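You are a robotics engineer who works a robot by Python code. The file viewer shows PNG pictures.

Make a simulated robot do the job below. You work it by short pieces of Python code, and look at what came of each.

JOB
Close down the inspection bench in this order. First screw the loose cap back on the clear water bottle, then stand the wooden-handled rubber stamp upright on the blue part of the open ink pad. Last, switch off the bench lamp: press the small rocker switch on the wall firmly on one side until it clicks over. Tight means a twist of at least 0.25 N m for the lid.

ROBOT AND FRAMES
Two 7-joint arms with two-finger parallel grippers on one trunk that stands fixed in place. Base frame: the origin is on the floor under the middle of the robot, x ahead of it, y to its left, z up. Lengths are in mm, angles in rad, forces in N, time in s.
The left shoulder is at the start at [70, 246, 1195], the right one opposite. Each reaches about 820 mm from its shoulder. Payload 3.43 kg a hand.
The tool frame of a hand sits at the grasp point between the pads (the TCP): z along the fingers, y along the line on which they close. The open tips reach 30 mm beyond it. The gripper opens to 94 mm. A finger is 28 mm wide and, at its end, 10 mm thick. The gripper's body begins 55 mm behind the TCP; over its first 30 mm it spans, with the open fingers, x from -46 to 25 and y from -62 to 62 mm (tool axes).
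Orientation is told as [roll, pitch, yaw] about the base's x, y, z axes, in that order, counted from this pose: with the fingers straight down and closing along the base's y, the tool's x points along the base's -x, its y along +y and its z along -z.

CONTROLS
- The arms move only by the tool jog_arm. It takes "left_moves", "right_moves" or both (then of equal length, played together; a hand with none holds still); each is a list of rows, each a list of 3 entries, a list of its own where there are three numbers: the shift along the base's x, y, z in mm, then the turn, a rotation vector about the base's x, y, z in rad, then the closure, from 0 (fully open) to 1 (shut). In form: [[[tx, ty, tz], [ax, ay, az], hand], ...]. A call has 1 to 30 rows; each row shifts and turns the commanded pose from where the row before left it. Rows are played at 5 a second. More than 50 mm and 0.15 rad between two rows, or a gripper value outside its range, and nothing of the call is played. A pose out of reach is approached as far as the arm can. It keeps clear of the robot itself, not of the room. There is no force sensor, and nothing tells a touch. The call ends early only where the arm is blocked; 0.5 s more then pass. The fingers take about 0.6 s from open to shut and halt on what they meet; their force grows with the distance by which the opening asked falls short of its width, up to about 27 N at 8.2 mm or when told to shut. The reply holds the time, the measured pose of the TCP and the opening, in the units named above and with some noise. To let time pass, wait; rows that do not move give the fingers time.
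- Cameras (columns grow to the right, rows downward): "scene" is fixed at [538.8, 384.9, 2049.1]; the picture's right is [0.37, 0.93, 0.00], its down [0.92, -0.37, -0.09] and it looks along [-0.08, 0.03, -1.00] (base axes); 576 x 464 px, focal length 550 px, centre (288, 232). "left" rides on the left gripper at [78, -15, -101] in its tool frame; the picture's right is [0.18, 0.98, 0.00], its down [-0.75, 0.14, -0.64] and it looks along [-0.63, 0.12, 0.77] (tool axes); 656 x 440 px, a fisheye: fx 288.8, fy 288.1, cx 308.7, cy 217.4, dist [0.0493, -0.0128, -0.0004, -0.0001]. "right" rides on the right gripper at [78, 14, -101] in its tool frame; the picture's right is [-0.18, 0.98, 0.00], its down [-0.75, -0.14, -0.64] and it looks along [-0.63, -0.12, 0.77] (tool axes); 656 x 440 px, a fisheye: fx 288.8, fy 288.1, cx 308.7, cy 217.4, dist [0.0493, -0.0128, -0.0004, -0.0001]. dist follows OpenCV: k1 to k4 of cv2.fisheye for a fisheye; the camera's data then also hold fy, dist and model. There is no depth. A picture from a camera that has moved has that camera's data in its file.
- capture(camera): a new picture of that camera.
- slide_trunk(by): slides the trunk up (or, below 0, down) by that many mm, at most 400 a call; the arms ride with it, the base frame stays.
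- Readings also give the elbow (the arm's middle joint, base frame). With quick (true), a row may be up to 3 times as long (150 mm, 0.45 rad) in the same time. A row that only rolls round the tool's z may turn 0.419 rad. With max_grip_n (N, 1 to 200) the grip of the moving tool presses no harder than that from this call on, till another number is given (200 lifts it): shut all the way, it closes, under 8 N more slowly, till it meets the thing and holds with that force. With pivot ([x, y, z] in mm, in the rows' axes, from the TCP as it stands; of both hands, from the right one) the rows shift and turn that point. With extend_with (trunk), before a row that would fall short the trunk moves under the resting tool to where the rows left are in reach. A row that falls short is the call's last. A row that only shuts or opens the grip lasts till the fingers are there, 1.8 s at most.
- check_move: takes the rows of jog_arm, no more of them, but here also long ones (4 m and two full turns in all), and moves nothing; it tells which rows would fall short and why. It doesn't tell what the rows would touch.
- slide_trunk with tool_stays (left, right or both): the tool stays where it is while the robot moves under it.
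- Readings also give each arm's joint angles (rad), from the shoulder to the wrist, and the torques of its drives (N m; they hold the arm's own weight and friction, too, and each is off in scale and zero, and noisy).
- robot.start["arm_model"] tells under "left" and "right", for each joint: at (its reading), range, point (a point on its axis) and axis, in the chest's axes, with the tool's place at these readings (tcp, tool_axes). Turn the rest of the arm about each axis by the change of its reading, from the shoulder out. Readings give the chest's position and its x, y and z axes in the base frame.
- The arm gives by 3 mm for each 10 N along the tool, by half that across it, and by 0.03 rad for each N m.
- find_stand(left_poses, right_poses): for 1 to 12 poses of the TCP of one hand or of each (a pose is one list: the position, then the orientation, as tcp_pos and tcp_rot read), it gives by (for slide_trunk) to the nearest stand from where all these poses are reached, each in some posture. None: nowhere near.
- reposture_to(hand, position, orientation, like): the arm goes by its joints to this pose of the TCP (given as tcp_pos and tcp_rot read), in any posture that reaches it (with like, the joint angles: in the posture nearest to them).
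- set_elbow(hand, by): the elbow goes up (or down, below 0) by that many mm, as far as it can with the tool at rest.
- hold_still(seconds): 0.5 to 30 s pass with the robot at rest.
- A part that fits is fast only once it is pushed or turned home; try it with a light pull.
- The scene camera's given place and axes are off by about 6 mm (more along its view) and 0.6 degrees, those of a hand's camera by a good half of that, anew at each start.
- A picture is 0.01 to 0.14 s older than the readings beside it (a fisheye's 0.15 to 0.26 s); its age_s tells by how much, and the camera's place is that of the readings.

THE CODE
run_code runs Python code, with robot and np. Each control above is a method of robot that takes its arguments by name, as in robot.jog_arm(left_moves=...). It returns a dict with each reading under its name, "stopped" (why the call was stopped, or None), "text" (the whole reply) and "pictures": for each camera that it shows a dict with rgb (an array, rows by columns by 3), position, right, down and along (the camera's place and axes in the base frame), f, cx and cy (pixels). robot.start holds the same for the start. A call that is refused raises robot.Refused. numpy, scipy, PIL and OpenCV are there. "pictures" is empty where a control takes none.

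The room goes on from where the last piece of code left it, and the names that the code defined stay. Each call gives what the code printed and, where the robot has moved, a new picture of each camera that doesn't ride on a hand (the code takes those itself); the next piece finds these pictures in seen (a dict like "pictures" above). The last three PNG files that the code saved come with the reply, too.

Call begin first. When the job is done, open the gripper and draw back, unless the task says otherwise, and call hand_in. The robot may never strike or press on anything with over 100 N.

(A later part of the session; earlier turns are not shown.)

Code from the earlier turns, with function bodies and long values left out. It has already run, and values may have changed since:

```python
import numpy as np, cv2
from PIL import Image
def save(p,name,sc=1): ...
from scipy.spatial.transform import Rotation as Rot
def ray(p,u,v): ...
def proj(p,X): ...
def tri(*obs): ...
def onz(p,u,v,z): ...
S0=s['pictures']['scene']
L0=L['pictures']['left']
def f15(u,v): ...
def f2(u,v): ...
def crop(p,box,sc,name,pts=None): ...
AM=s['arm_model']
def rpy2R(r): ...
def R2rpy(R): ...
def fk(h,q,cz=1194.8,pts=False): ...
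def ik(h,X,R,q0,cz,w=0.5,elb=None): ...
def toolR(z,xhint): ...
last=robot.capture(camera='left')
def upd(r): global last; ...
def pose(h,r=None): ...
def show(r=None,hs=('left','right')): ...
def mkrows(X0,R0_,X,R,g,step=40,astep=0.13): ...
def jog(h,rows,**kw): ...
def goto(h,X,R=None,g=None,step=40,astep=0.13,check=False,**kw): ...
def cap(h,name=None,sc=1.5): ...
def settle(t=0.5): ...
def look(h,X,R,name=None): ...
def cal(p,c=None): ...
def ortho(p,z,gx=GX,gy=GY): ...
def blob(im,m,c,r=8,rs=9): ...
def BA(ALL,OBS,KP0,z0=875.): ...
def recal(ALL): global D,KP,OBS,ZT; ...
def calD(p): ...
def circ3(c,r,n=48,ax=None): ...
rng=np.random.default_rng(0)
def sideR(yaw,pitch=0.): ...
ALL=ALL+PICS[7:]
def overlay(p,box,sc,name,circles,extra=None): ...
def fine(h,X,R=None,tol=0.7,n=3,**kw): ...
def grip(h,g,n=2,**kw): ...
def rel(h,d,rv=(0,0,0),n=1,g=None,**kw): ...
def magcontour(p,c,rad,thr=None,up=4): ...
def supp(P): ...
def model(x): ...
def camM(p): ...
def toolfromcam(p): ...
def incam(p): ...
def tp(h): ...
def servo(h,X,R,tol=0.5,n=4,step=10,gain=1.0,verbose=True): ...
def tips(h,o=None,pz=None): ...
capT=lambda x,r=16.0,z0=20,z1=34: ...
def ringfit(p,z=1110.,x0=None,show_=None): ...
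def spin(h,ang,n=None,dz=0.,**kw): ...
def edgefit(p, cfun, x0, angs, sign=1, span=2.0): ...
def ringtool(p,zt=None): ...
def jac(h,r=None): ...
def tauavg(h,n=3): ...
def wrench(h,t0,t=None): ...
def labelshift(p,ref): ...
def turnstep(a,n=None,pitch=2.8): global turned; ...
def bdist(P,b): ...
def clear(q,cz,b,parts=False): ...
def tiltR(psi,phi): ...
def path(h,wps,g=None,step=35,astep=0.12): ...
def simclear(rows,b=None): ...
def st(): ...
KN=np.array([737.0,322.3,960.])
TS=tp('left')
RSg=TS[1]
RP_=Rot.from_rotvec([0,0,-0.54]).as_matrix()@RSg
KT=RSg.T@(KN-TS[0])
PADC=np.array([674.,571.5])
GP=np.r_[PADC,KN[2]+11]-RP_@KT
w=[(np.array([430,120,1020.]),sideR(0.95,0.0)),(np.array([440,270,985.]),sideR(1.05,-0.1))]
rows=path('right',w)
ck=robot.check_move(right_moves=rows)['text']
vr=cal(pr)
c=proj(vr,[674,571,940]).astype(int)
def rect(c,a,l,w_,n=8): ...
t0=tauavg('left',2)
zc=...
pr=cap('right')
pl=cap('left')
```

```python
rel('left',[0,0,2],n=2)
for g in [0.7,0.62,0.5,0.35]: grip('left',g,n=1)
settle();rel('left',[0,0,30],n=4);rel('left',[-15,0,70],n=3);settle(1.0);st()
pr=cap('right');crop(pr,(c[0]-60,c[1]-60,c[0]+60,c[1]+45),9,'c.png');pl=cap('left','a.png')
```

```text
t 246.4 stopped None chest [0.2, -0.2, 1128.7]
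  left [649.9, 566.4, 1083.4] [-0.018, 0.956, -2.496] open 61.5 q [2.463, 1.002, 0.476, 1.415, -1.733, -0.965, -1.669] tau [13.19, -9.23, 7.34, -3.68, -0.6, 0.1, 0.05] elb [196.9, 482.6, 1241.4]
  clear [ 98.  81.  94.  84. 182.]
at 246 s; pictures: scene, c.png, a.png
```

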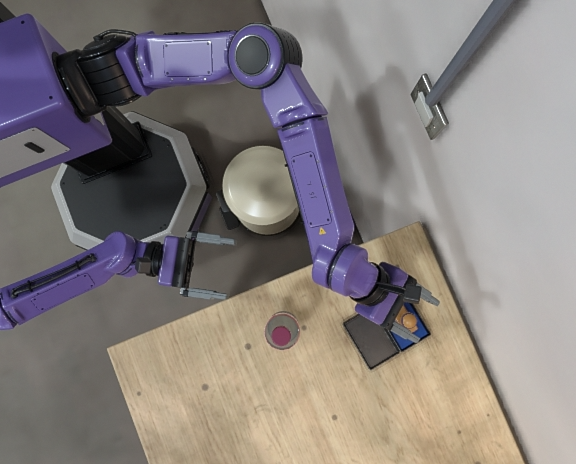

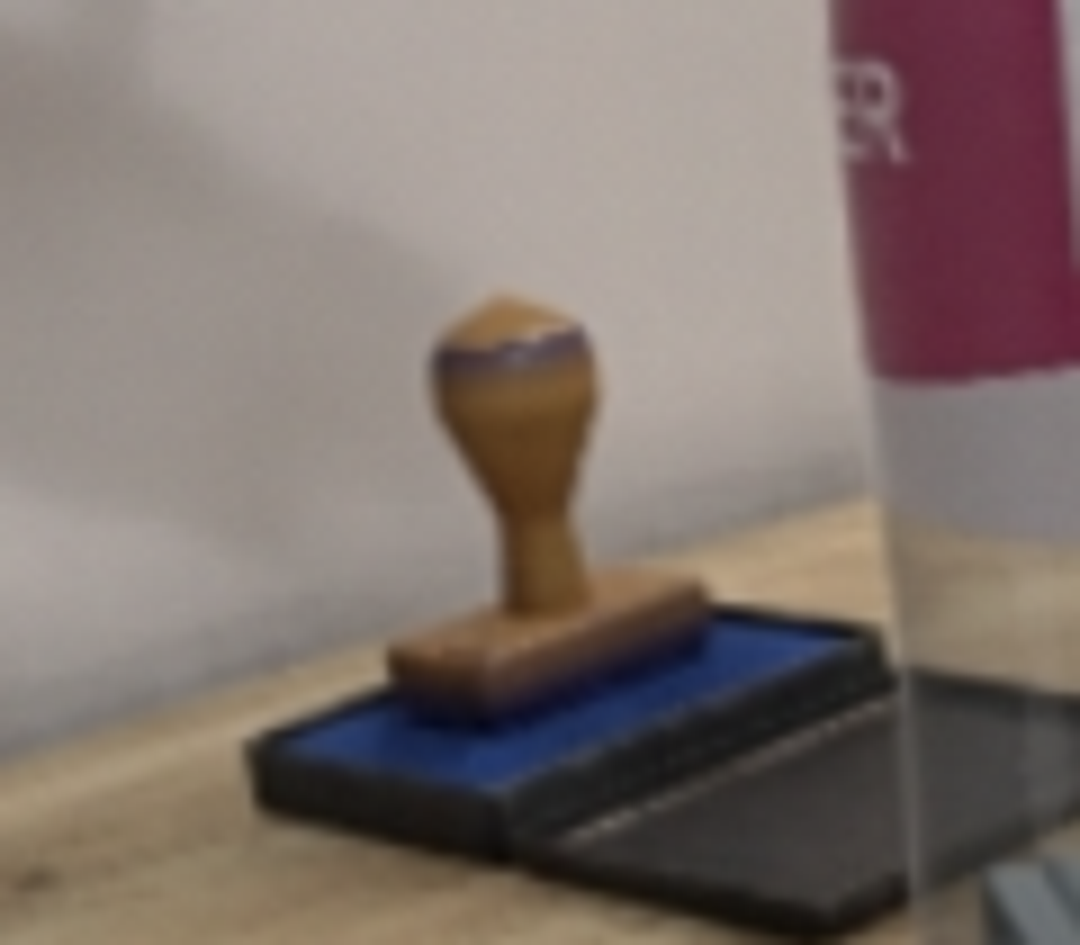

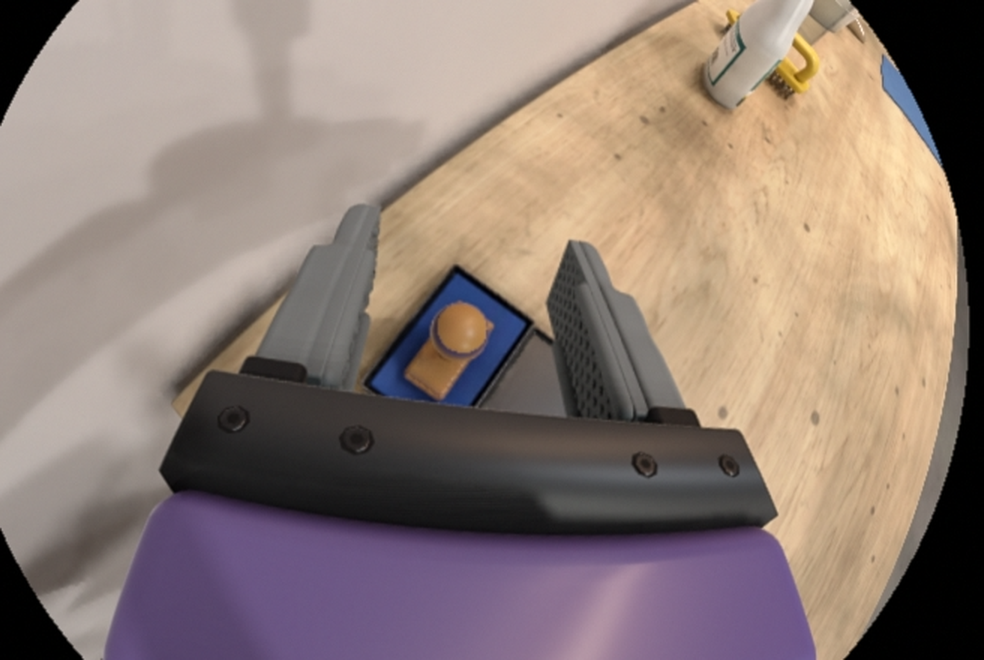

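```python
rows=path('right',[(np.array([430,130,1060.]),sideR(1.0,-0.05))]);ck=robot.check_move(right_moves=rows)['text'];print(ck)
if 'every row' in ck: jog('right',rows)
X,Rl=pose('left')
w=[(np.array([620,555,1230.]),Rl),(np.array([480,545,1240.]),tiltR(1.1,1.3)),(np.array([360,555,1215.]),tiltR(1.5708,1.5708))]
rows=path('left',w,step=35);ck=robot.check_move(left_moves=rows)['text'];print(len(rows),ck);simclear(rows)
if 'every row' in ck:
    jog('left',path('left',w[:2],step=30));st()
    jog('left',path('left',w[2:],step=30));settle();st()
    sw1=cap('left','a.png');cap('right','b.png')
```

```text
every row is in reach
15 left hand would fall short: row 14, 15 (row 14: joint 6 at its end (1 is at the shoulder); short by 18.0 mm and 0.07 rad; another posture of the arm reaches the last pose; with extend_with the robot looks for a place from which the rows are in reach)
[(85, np.float64(0.0)), (91, np.float64(0.0)), (105, np.float64(0.0)), (122, np.float64(0.0)), (139, np.float64(0.0)), (136, np.float64(0.0)), (135, np.float64(0.0)), (138, np.float64(0.0)), (142, np.float64(0.0)), (150, np.float64(0.0)), (153, np.float64(0.0)), (159, np.float64(0.0)), (166, np.float64(0.0)), (180, np.float64(15.1)), (187, np.float64(23.7))]
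[ 2.947  1.851  0.563  2.282 -2.14  -2.842 -0.825] [[  82.044  528.884 1060.537]
 [ 345.85   380.733 1206.342]]
at 248 s; pictures: scene
```

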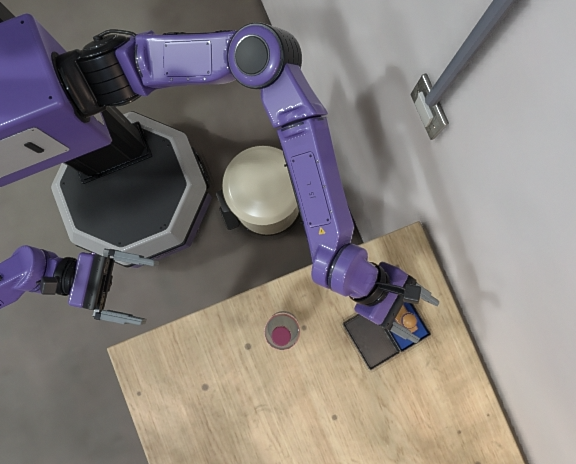

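```python
w=[(np.array([620,555,1230.]),Rl),(np.array([520,545,1230.]),tiltR(0.9,1.4))]
rows=path('left',w,step=30);ck=robot.check_move(left_moves=rows)['text'];print(len(rows),ck)
if 'every row' in ck:
    jog('left',rows);st()
    r=upd(robot.slide_trunk(by=70,tool_stays='both'));show()
    r=upd(robot.set_elbow(hand='left',by=-250));print(r['text'][:200]);st()
    print(goto('left',[360,555,1215.],tiltR(1.5708,1.5708),check=True))
```

```text
11 every row is in reach
t 250.7 stopped None chest [0.1, -0.4, 1128.9]
  left [521.0, 548.1, 1229.9] [0.004, 1.393, -2.245] open 61.5 q [2.82, 1.457, 0.656, 1.991, -2.145, -1.751, -1.314] tau [8.07, -11.16, 7.86, -0.98, -1.02, -0.2, 0.06] elb [107.4, 529.2, 1170.6]
  clear [181. 164. 158. 129. 240.]
t 252.5 stopped None chest [0.7, -0.6, 1200.1]
  left [519.3, 545.7, 1229.0] [-0.011, 1.396, -2.255] open 61.5 q [2.642, 1.557, 0.675, 2.066, -2.318, -1.73, -1.218] tau [8.76, -9.68, 8.12, -0.08, -1.01, -0.27, 0.09] elb [101.0, 536.2, 1210.0]
  right [425.9, 127.7, 1060.1] [3.126, 1.514, 0.98] open 93.8 q [1.333, 0.492, 1.309, 2.094, -0.93, 0.838, 1.738] tau [13.05, -1.45, 9.53, 4.05, -0.53, 0.07, -0.16] elb [329.7, -357.1, 1129.9]
t: 254.6
left_tcp_pos: [519.3, 546.0, 1229.4]
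left_tcp_rot: [-0.011, 1.394, -2.257]
left_opening: 61.5
left_joint angles: [2.653, 1.55, 0.682, 2.061, -2.3, -1.733, -1.23]
left_joint torques: [8.63, -1
t 254.6 stopped None chest [0.4, 0.7, 1194.6]
  left [519.3, 546.0, 1229.4] [-0.011, 1.394, -2.257] open 61.5 q [2.653, 1.55, 0.682, 2.061, -2.3, -1.733, -1.23] tau [8.63, -10.61, 8.16, -0.24, -1.01, -0.26, 0.07] elb [102.6, 537.1, 1204.5]
  clear [182. 165. 158. 129. 241.]
left hand would fall short: row 6 (row 6: joint 1, 6 at its end (1 is at the shoulder); short by 26.0 mm and 0.122 rad; another posture of the arm reaches the last pose; with extend_with the robot looks for a place from which the rows are in reach)
at 255 s; pictures: scene
```

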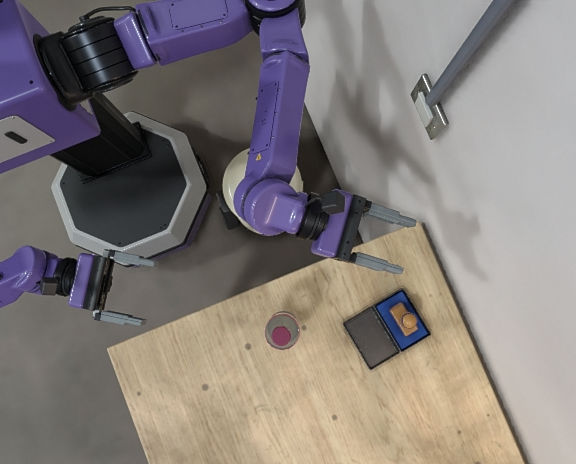

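```python
print(r['text'][-400:])
RW=tiltR(1.5708,1.5708);rg=np.array(AM['left']['range'])
for Xw in ([350,570,1215.],[350,660,1215.]):
    got=[];print(Xw)
    for t in range(30):
        q0=rng.uniform(rg[:,0],rg[:,1])*0.8
        q,er=ik('left',np.array(Xw),RW,q0,1195,w=0.05)
        if er<1 and not any(np.abs(q-g).max()<0.45 for g in got) and q[5]<0:
            got.append(q);print('  ',q,fk('left',q,1195,True)[2][3])
```

```text
27.4, 1061.6]
right_tcp_rot: [3.116, 1.515, 0.968]
right_opening: 93.8
right_joint angles: [1.349, 0.494, 1.312, 2.105, -0.906, 0.84, 1.73]
right_joint torques: [12.81, -0.83, 9.4, 3.9, -0.51, 0.11, -0.22]
right_elbow: [330.8, -357.9, 1129.3]
trunk travel left (down, up): [-780.0, 60.0]
chest position: [0.4, 0.7, 1194.6]
chest axes: [[1.0, 0.0, -0.0001], [0.0, 1.0, -0.0002], [0.0001, 0.0002, 1.0]]
[350, 570, 1215.0]
   [ 2.655 -0.381 -0.646  2.302 -1.437 -0.985 -0.17 ] [ 219.664  154.852 1427.349]
   [ 2.889 -0.008 -0.468  2.302 -1.473 -1.449 -0.116] [ 167.946  256.977 1468.934]
[350, 660, 1215.0]
   [ 2.051  1.862  1.226  2.12  -2.378 -2.335 -0.882] [  24.498  531.567 1160.126]
   [ 0.299  0.371 -2.545  2.119  2.677 -1.561 -2.162] [171.111 366.642 950.244]
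   [ 2.772  0.095 -0.694  2.119 -1.723 -1.239 -0.142] [ 194.705  292.374 1453.953]
   [ 1.383  1.85   1.79   2.119 -2.211 -2.341 -0.709] [  20.113  532.529 1211.085]
   [-0.255  1.004 -2.506  2.119 -2.842 -2.162 -1.363] [  57.434  499.836 1052.901]
   [ 2.397 -0.258 -0.949  2.119 -1.707 -0.74  -0.054] [ 276.449  195.381 1393.761]
at 255 s; pictures: none, as the robot has not moved
```

```python
r=upd(robot.set_elbow(hand='left',by=250));st()
ck=goto('left',[360,560,1215.],RW,check=True);print(ck)
if 'every row' in ck and last['left_elbow'][2]>1400:
    goto('left',[440,545,1220.],tiltR(1.25,1.5),step=25);st()
    goto('left',[360,560,1215.],RW,step=25);settle();st()
    sw1=cap('left','a.png');cap('right','b.png')
```

```text
t 255.1 stopped None chest [0.5, 0.7, 1194.6]
  left [519.4, 546.1, 1229.3] [-0.013, 1.394, -2.257] open 61.5 q [2.653, 1.552, 0.682, 2.061, -2.302, -1.731, -1.23] tau [8.65, -9.74, 8.47, -0.66, -1.02, -0.19, 0.05] elb [102.6, 537.1, 1204.5]
  clear [182. 165. 159. 129. 241.]
left hand would fall short: row 6 (row 6: joint 1, 6 at its end (1 is at the shoulder); short by 17.0 mm and 0.087 rad; another posture of the arm reaches the last pose; with extend_with the robot looks for a place from which the rows are in reach)
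at 255 s; pictures: scene
```

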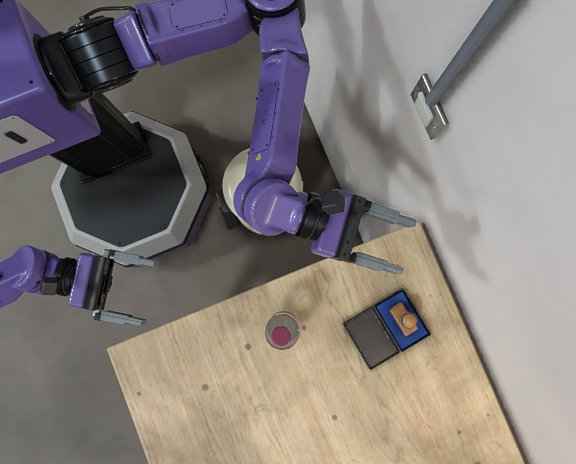

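```python
print(r['text'][:120],'...',r['stopped'],[k for k in r.keys()])
tg=np.array([600,450,1300.]);Rt=tiltR(0.8,1.35)
ck=goto('left',tg,Rt,check=True);print(ck)
if 'every row' in ck:
    goto('left',tg,Rt,step=30);st()
    r=upd(robot.set_elbow(hand='left',by=200));st()
```

```text
t: 255.1
left_tcp_pos: [519.4, 546.1, 1229.3]
left_tcp_rot: [-0.013, 1.394, -2.257]
left_opening: 61.5
left_joint angles ... None ['stopped', 'text', 't', 'left_tcp_pos', 'left_tcp_rot', 'left_opening', 'left_joint angles', 'left_joint torques', 'left_elbow', 'left hand out of reach, approached as far as the arm can', 'right_tcp_pos', 'right_tcp_rot', 'right_opening', 'right_joint angles', 'right_joint torques', 'right_elbow', 'trunk travel left (down, up)', 'chest position', 'chest axes', 'pictures']
every row is in reach
t 256.7 stopped None chest [0.5, 0.7, 1194.6]
  left [601.1, 450.9, 1296.5] [0.017, 1.35, -2.32] open 61.5 q [2.567, 1.018, 0.77, 1.81, -1.939, -1.674, -1.1] tau [12.1, -6.9, 7.8, -3.17, -1.06, -0.3, 0.03] elb [180.1, 484.0, 1323.2]
  clear [191. 174. 149. 134. 246.]
t 258.8 stopped None chest [0.4, 1.0, 1194.8]
  left [601.2, 451.3, 1296.1] [0.022, 1.351, -2.32] open 61.5 q [2.911, 0.108, -0.127, 1.812, -1.693, -0.81, -0.86] tau [11.54, -3.67, 0.16, -7.86, -0.48, -0.46, 0.01] elb [167.4, 278.2, 1466.0]
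  clear [191. 174. 150. 135. 247.]
at 259 s; pictures: scene
```

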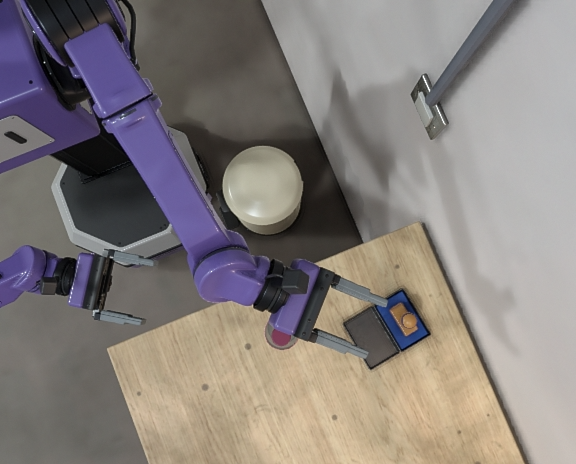

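```python
w=[(np.array([470,530,1250.]),tiltR(1.3,1.5)),(np.array([370,560,1205.]),RW)]
rows=path('left',w,step=25);ck=robot.check_move(left_moves=rows)['text'];print(len(rows),ck);simclear(rows)
if 'every row' in ck:
    jog('left',path('left',w[:1],step=25));settle();st();sw0=cap('left')
    jog('left',path('left',w[1:],step=25));settle();st()
    sw1=cap('left','a.png');cap('right','b.png');save(sw0,'c.png',1.5)
```

```text
12 every row is in reach
[(126, np.float64(0.0)), (121, np.float64(0.0)), (120, np.float64(0.0)), (119, np.float64(0.0)), (121, np.float64(0.0)), (123, np.float64(0.0)), (128, np.float64(0.0)), (134, np.float64(0.0)), (143, np.float64(0.0)), (153, np.float64(0.0)), (157, np.float64(0.0)), (162, np.float64(0.0))]
[ 2.758 -0.147 -0.473  2.251 -1.393 -1.311 -0.131] [[ 202.339  216.903 1452.418]
 [ 370.075  370.    1204.978]]
t 261.4 stopped None chest [-0.3, -0.0, 1192.9]
  left [469.9, 528.1, 1254.5] [-0.036, 1.497, -1.87] open 61.5 q [2.875, -0.079, -0.339, 2.066, -1.499, -1.171, -0.429] tau [10.0, -2.43, -1.5, -6.49, -0.62, -0.79, 0.02] elb [173.6, 233.5, 1466.7]
  clear [166. 149. 156. 130. 245.]
t 263.4 stopped None chest [-0.4, 0.2, 1199.4]
  left [370.4, 561.9, 1202.6] [2.715, 1.567, 1.137] open 61.5 q [2.733, -0.145, -0.476, 2.253, -1.405, -1.312, -0.098] tau [9.68, -2.69, -2.59, -4.77, -0.42, -0.82, 0.0] elb [209.9, 217.6, 1454.4]
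  clear [179. 162. 176. 183. 266.]
at 263 s; pictures: scene, a.png, b.png, c.png
```

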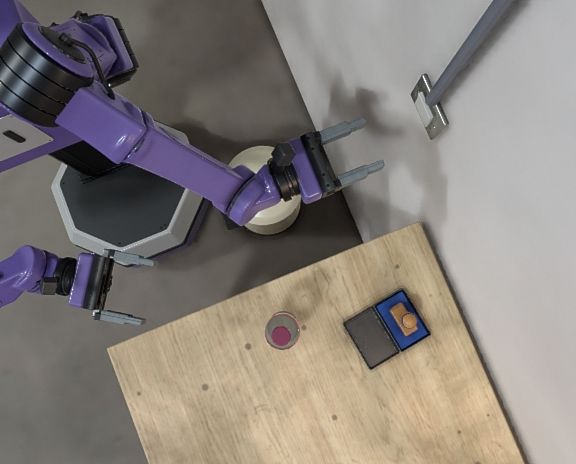

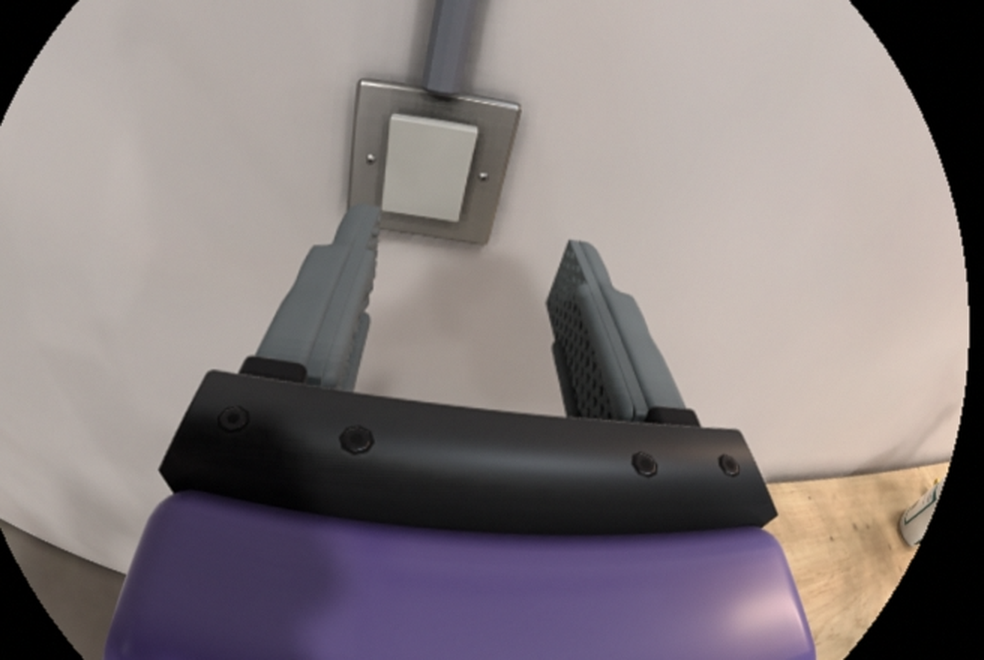

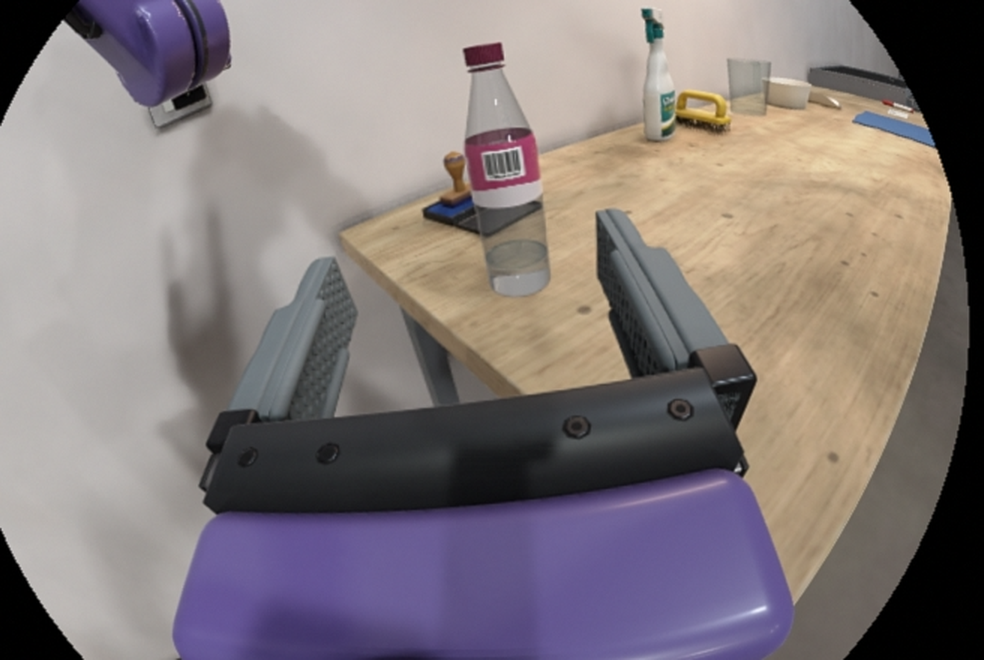

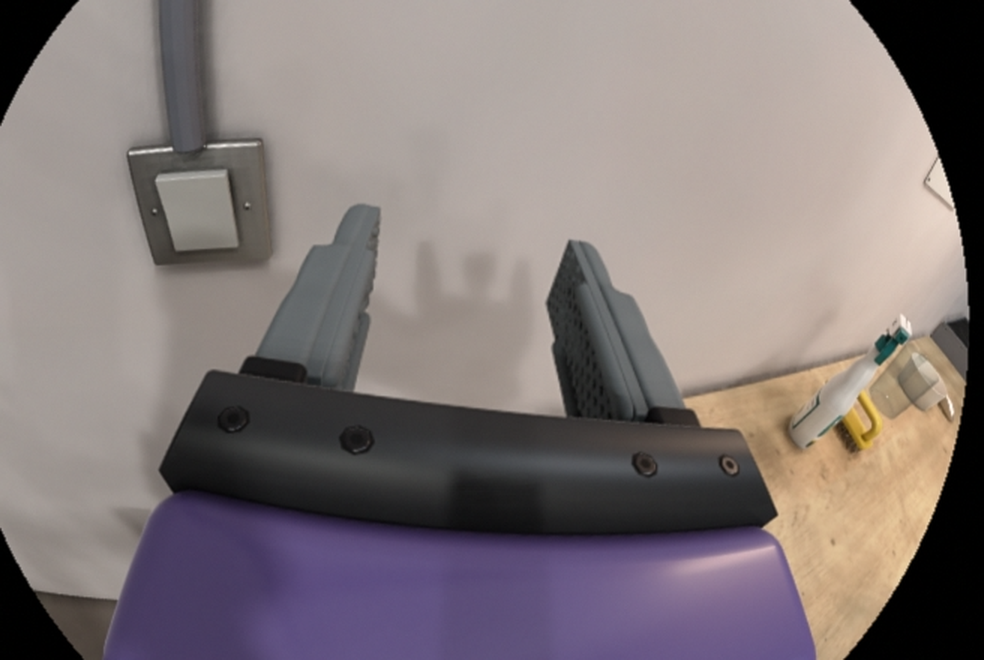

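```python
crop(sw1,(225,45,355,175),8,'a.png');crop(sw0,(70,75,200,195),8,'b.png')
sw2=ALL[13];crop(sw2,(5,60,90,150),11,'c.png')
```

```text
at 263 s; pictures: a.png, b.png, c.png
```

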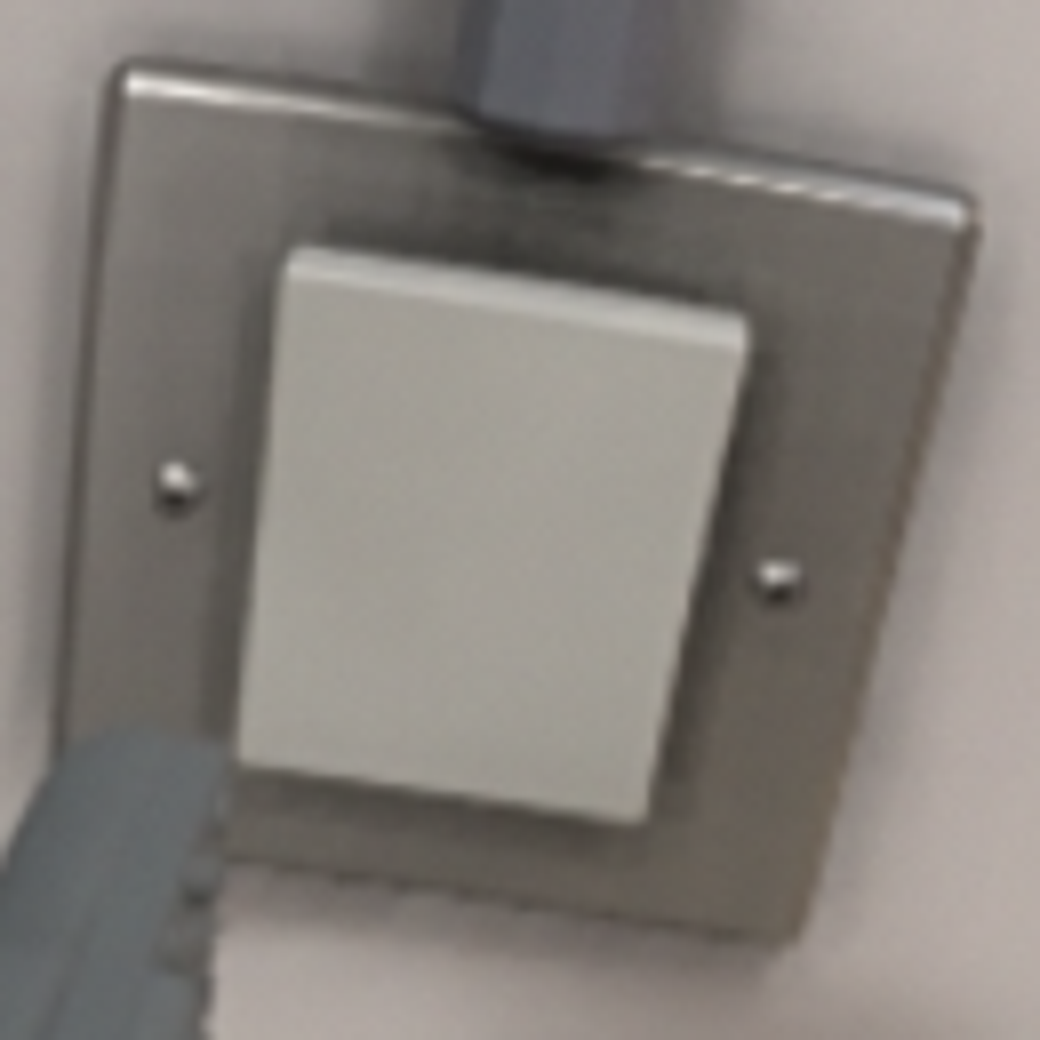

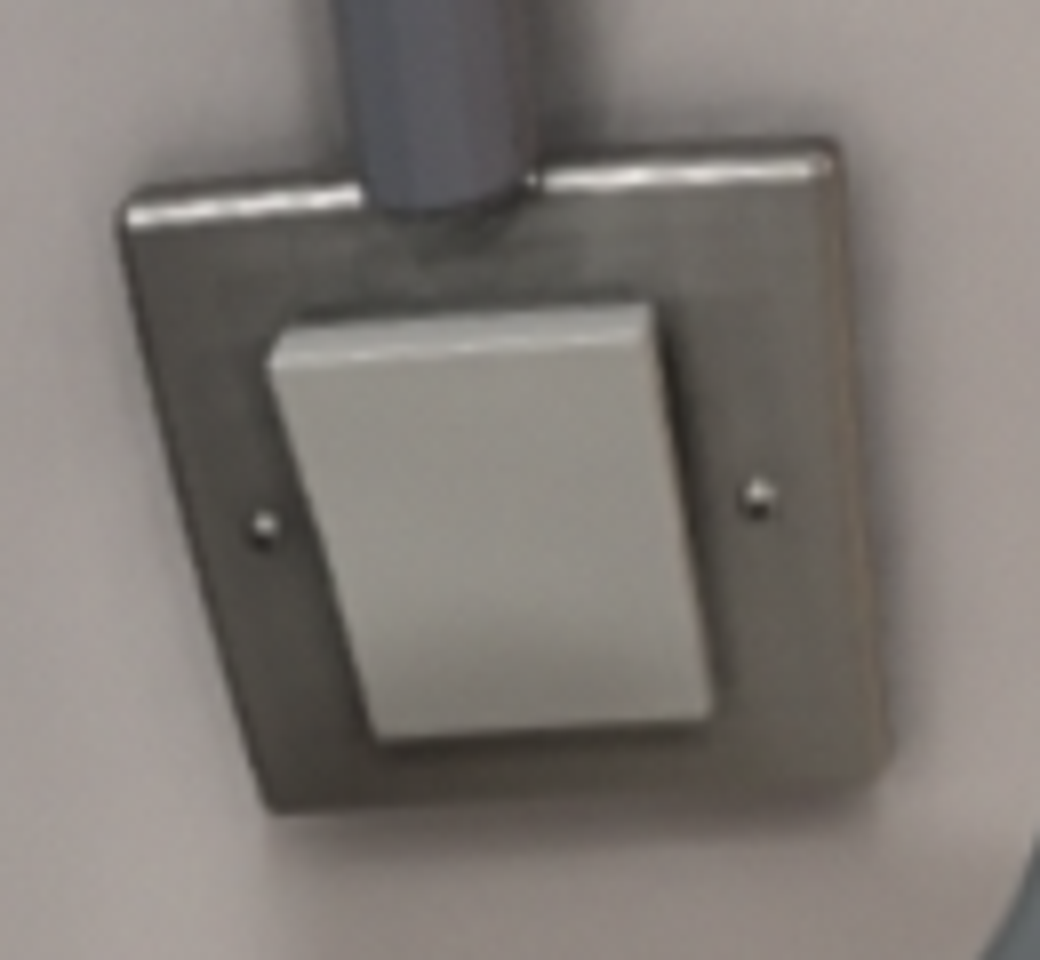

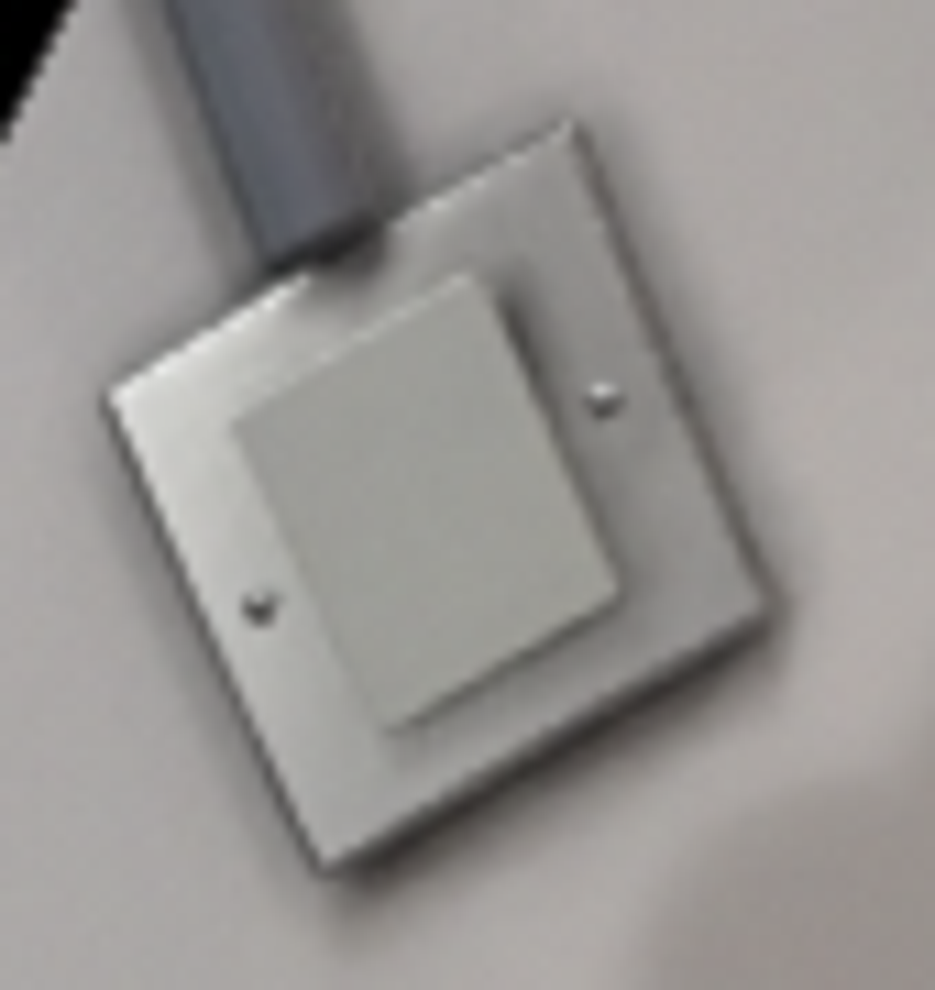

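```python
def cp(box,sc,u,v): return box[0]+(u+.5)/sc-.5,box[1]+(v+.5)/sc-.5
A_=lambda u,v:(cal(sw1),*cp((225,45),8,u,v));B_=lambda u,v:(cal(sw0),*cp((70,75),8,u,v));C_=lambda u,v:(calD(sw2),*cp((5,60),11,u,v));D_=lambda u,v:(calD(L0),*cp((430,100),6,u,v))
for n,o in [('TL',(A_(284,275),B_(269,368),C_(232,425),D_(445,398))),('TR',(A_(744,352),B_(648,338),C_(470,277),D_(312,613))),('BL',(A_(238,765),B_(378,741),C_(392,737),D_(314,253))),('BR',(A_(643,822),B_(712,716),C_(620,594),D_(214,452))),
 ('screwL',(A_(176,487),B_(263,529),C_(260,607),D_(428,283))),('screwR',(A_(777,582),B_(758,497),C_(603,401),D_(267,578)))]:
    print(n,*tri(*o))
```

```text
TL [ 327.575  683.966 1221.556] [1.786 1.156 1.905 1.246]
TR [ 371.336  682.634 1221.967] [1.501 1.811 1.787 1.736]
BL [ 328.097  690.427 1166.488] [1.53  1.203 1.619 1.299]
BR [ 371.744  689.95  1167.446] [1.466 0.974 1.292 1.359]
screwL [ 318.049  693.029 1195.658] [1.789 1.563 1.999 1.666]
screwR [ 380.645  693.041 1195.84 ] [1.59  1.491 1.731 1.628]
at 263 s; pictures: none, as the robot has not moved
```

```python
RPs=tiltR(1.5708,1.5708-0.25);TIP=np.array([14.5,0.3,31.])
PT=np.array([349.7,684.3,1214.]);TCPc=PT-RPs@TIP;print(TCPc)
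grip('left',1.0,n=1,max_grip_n=15)
print(goto('left',TCPc+[0,8,0],RPs,check=True))
goto('left',TCPc-[0,40,0],RPs,step=20);settle()
T=servo('left',TCPc-[0,10,0],RPs,n=3,step=8,gain=0.7);st()
swA=cap('left');v=cal(swA)
RK=np.array([[328,683.3,1222],[371.5,683.3,1222],[328,690.2,1167],[371.5,690.2,1167],PT])
crop(swA,(220,60,410,270),5,'a.png',proj(v,np.vstack([RK,T[0]+T[1]@TIP])))
sc0=cap('scene');crop(sc0,(370,55,470,155),9,'b.png')
```

```text
[ 349.4    650.676 1207.62 ]
every row is in reach
servo left [ 349.134  640.755 1208.643] [ 0.002  1.322 -1.569] err [-0.266  0.079  1.022] read [349.9, 643.5, 1207.8] tau [8.92, -5.07, -2.85, -5.78, -0.4, -0.76, 0.04]
t 271.8 stopped None chest [-0.2, 0.9, 1200.1]
  left [349.9, 643.5, 1207.8] [0.0, 1.324, -1.572] open 0.0 q [2.749, -0.103, -0.764, 2.135, -1.546, -0.784, -0.456] tau [8.92, -5.07, -2.85, -5.78, -0.4, -0.76, 0.04] elb [201.8, 238.0, 1459.4]
  clear [240. 223. 237. 250. 344.]
at 272 s; pictures: scene, a.png, b.png
```

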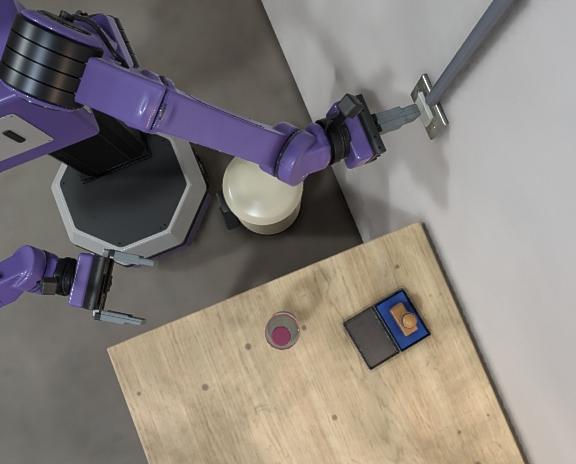

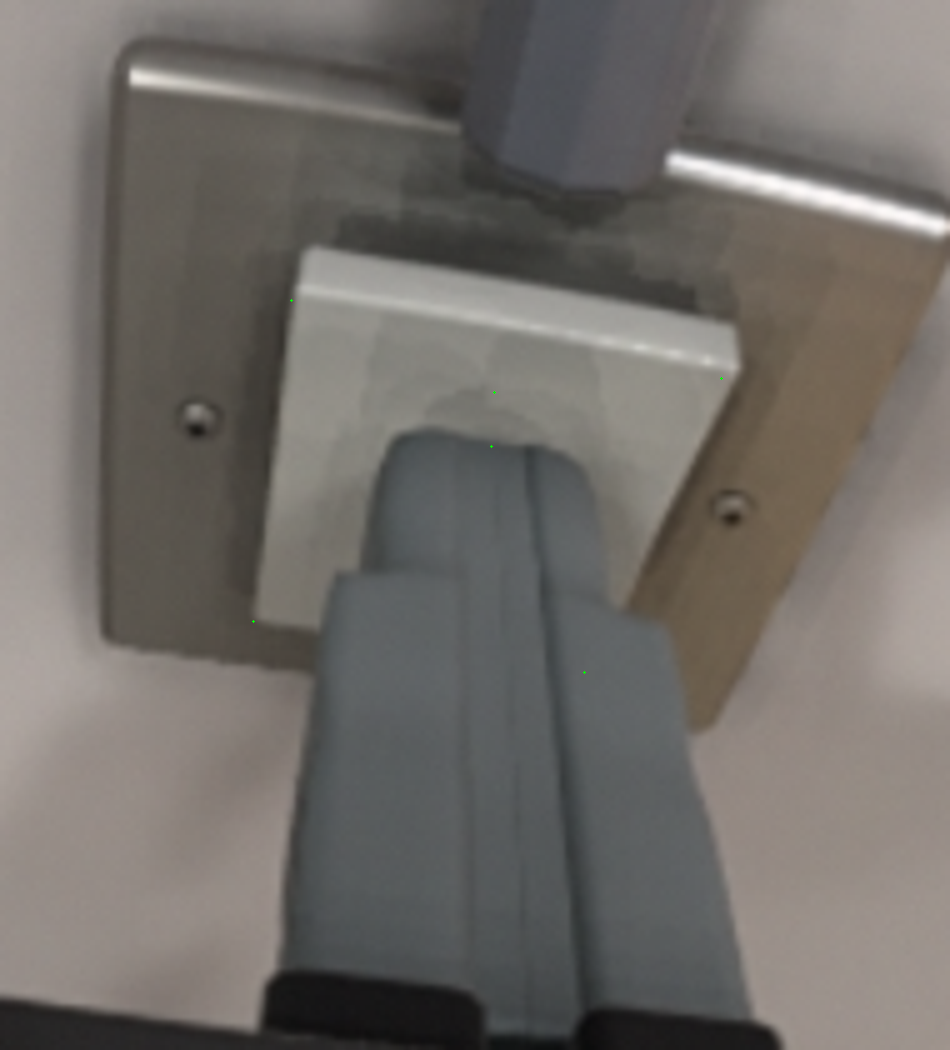

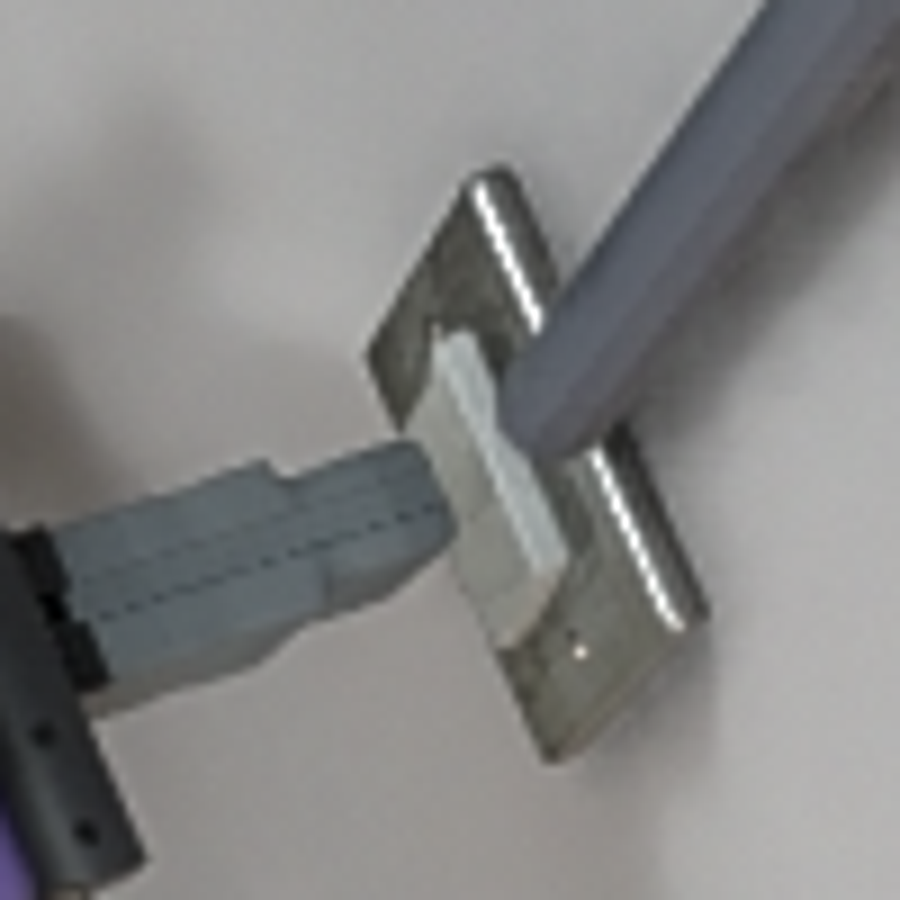

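```python
rel('left',[0,4,0],n=2);t0=tauavg('left',2);yc=pose('left')[0][1];print(yc);FR=[]
for i in range(9):
    rel('left',[0,1.6,0],n=2);settle();yc+=1.6
    W=wrench('left',t0);p=cap('left');FR.append(p);sc=cap('scene')
    print('cmd',round(yc,1),last['left_tcp_pos'],toolfromcam(p)[0][1].round(1),W,'bright',sc['rgb'][360:440,160:260].mean().round(1))
    if W[1]<-13: break
ims=[q['rgb'][70:230,240:390] for q in FR];ims+= [ims[0]*0]*(9-len(ims))
Image.fromarray(np.vstack([np.hstack(ims[i:i+3]) for i in (0,3,6)])).resize((1125,1200),Image.BICUBIC).save('a.png')
crop(sc,(370,55,470,155),9,'b.png')
```

```text
648.1
cmd 649.7 [349.4, 646.9, 1208.7] 646.7 [-0.536  0.515  0.05  -0.052  0.024 -0.077] bright 166.4
cmd 651.3 [349.2, 649.8, 1209.0] 648.2 [-0.521 -0.643  0.581 -0.005 -0.034 -0.239] bright 166.4
cmd 652.9 [350.1, 651.8, 1208.6] 649.6 [-0.508 -0.437 -0.194  0.039 -0.004 -0.085] bright 144.2
cmd 654.5 [350.1, 653.5, 1208.0] 651.5 [-0.198  1.147 -0.545  0.005 -0.003 -0.074] bright 144.2
cmd 656.1 [349.8, 653.8, 1207.7] 651.4 [-0.021 -0.601  1.287  0.025 -0.013 -0.119] bright 144.2
cmd 657.7 [349.8, 653.8, 1207.8] 651.2 [-0.44  -3.336 -0.661  0.049  0.008 -0.117] bright 144.2
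cmd 659.3 [349.8, 653.8, 1207.8] 651.1 [-0.44  -7.105 -1.345 -0.026 -0.018 -0.13 ] bright 144.2
cmd 660.9 [349.8, 653.8, 1207.8] 651.2 [ 1.285 -9.078 -2.235 -0.006  0.128  0.332] bright 144.2
cmd 662.5 [349.8, 653.8, 1207.8] 651.2 [ -1.722 -12.983  -2.889  -0.034  -0.04   -0.255] bright 144.2
at 285 s; pictures: scene, a.png, b.png
```

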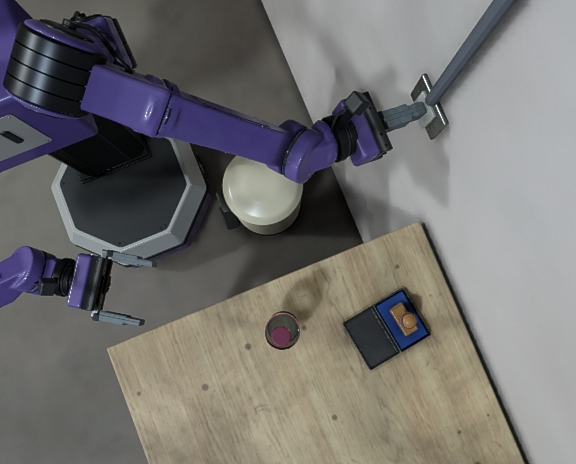

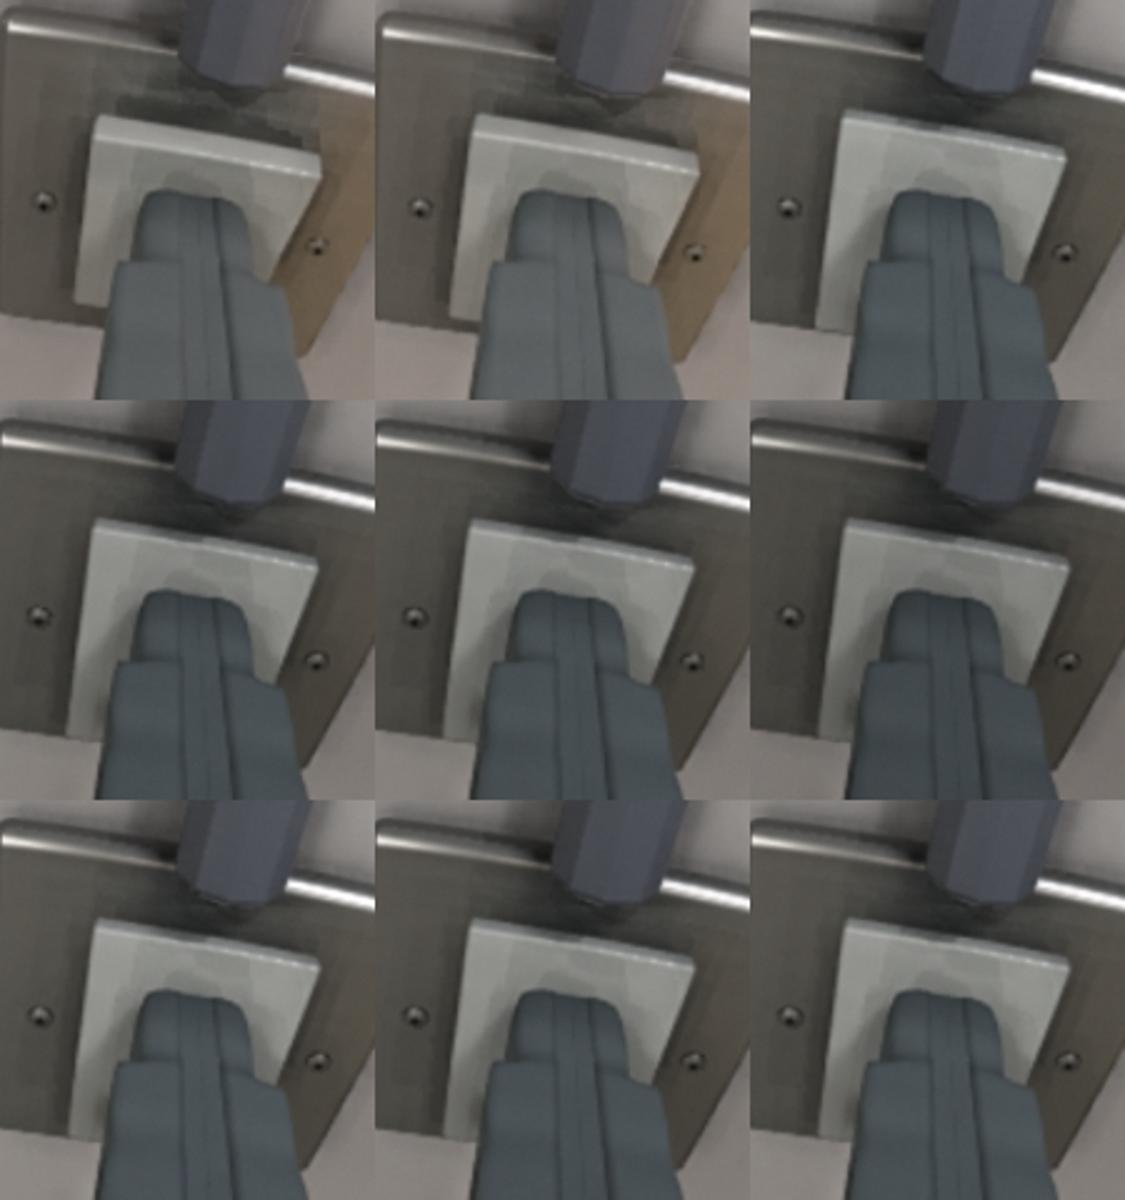

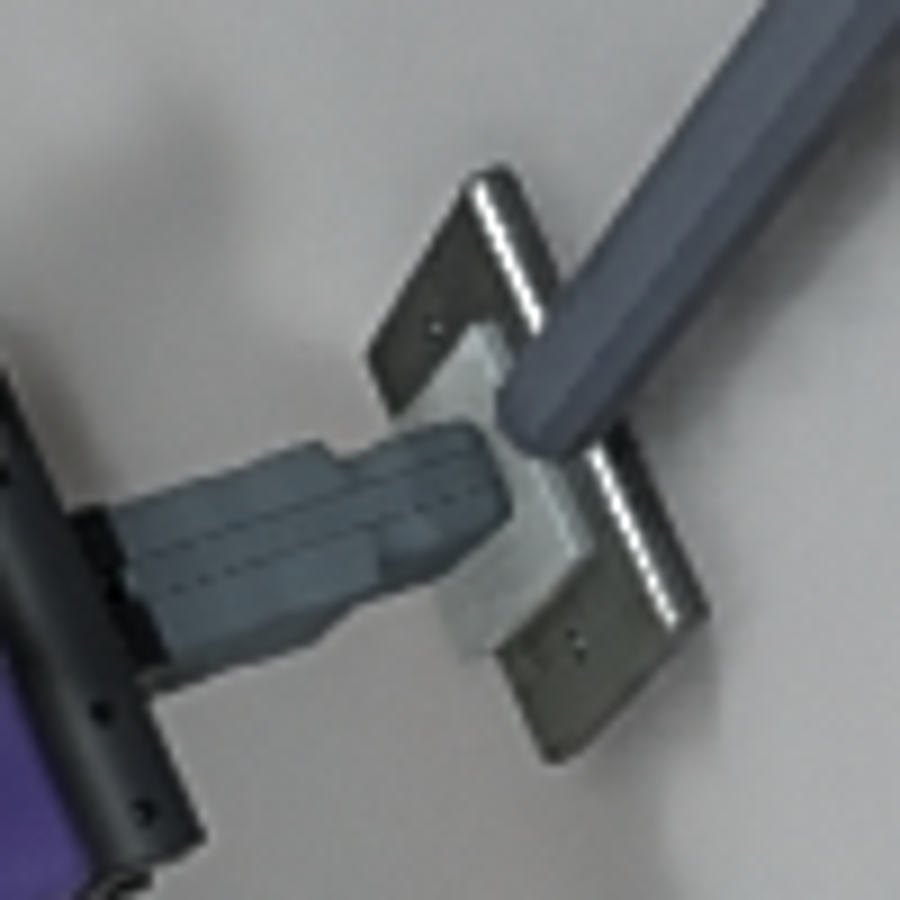

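```python
rel('left',[0,-30,0],n=4);rel('left',[0,-75,10],n=4)
grip('left',0.0,n=2,max_grip_n=200);settle(3.0);show()
pl=cap('left');pr=cap('right','b.png');sc=cap('scene')
print('bright',sc['rgb'][360:440,160:260].mean(),S0['rgb'][360:440,160:260].mean())
crop(pl,(225,20,385,180),6,'a.png')
Image.fromarray(np.vstack([S0['rgb'][270:430,170:450],sc['rgb'][270:430,170:450]])).resize((980,1120),Image.BICUBIC).save('c.png')
```

```text
t 292.1 stopped None chest [0.0, -0.0, 1200.3]
  left [348.6, 555.9, 1220.5] [0.0, 1.322, -1.572] open 94.0 q [2.869, -0.33, -0.576, 2.293, -1.251, -0.857, -0.557] tau [8.11, -1.89, -3.48, -5.55, -0.47, -0.78, 0.01] elb [167.7, 168.1, 1461.2]
  right [426.6, 127.8, 1060.1] [3.125, 1.515, 0.979] open 93.8 q [1.332, 0.492, 1.309, 2.094, -0.93, 0.838, 1.738] tau [13.31, -0.92, 9.66, 4.09, -0.48, 0.06, -0.19] elb [329.5, -358.7, 1129.0]
bright 144.30091666666667 165.66991666666667
at 292 s; pictures: scene, b.png, a.png, c.png
```

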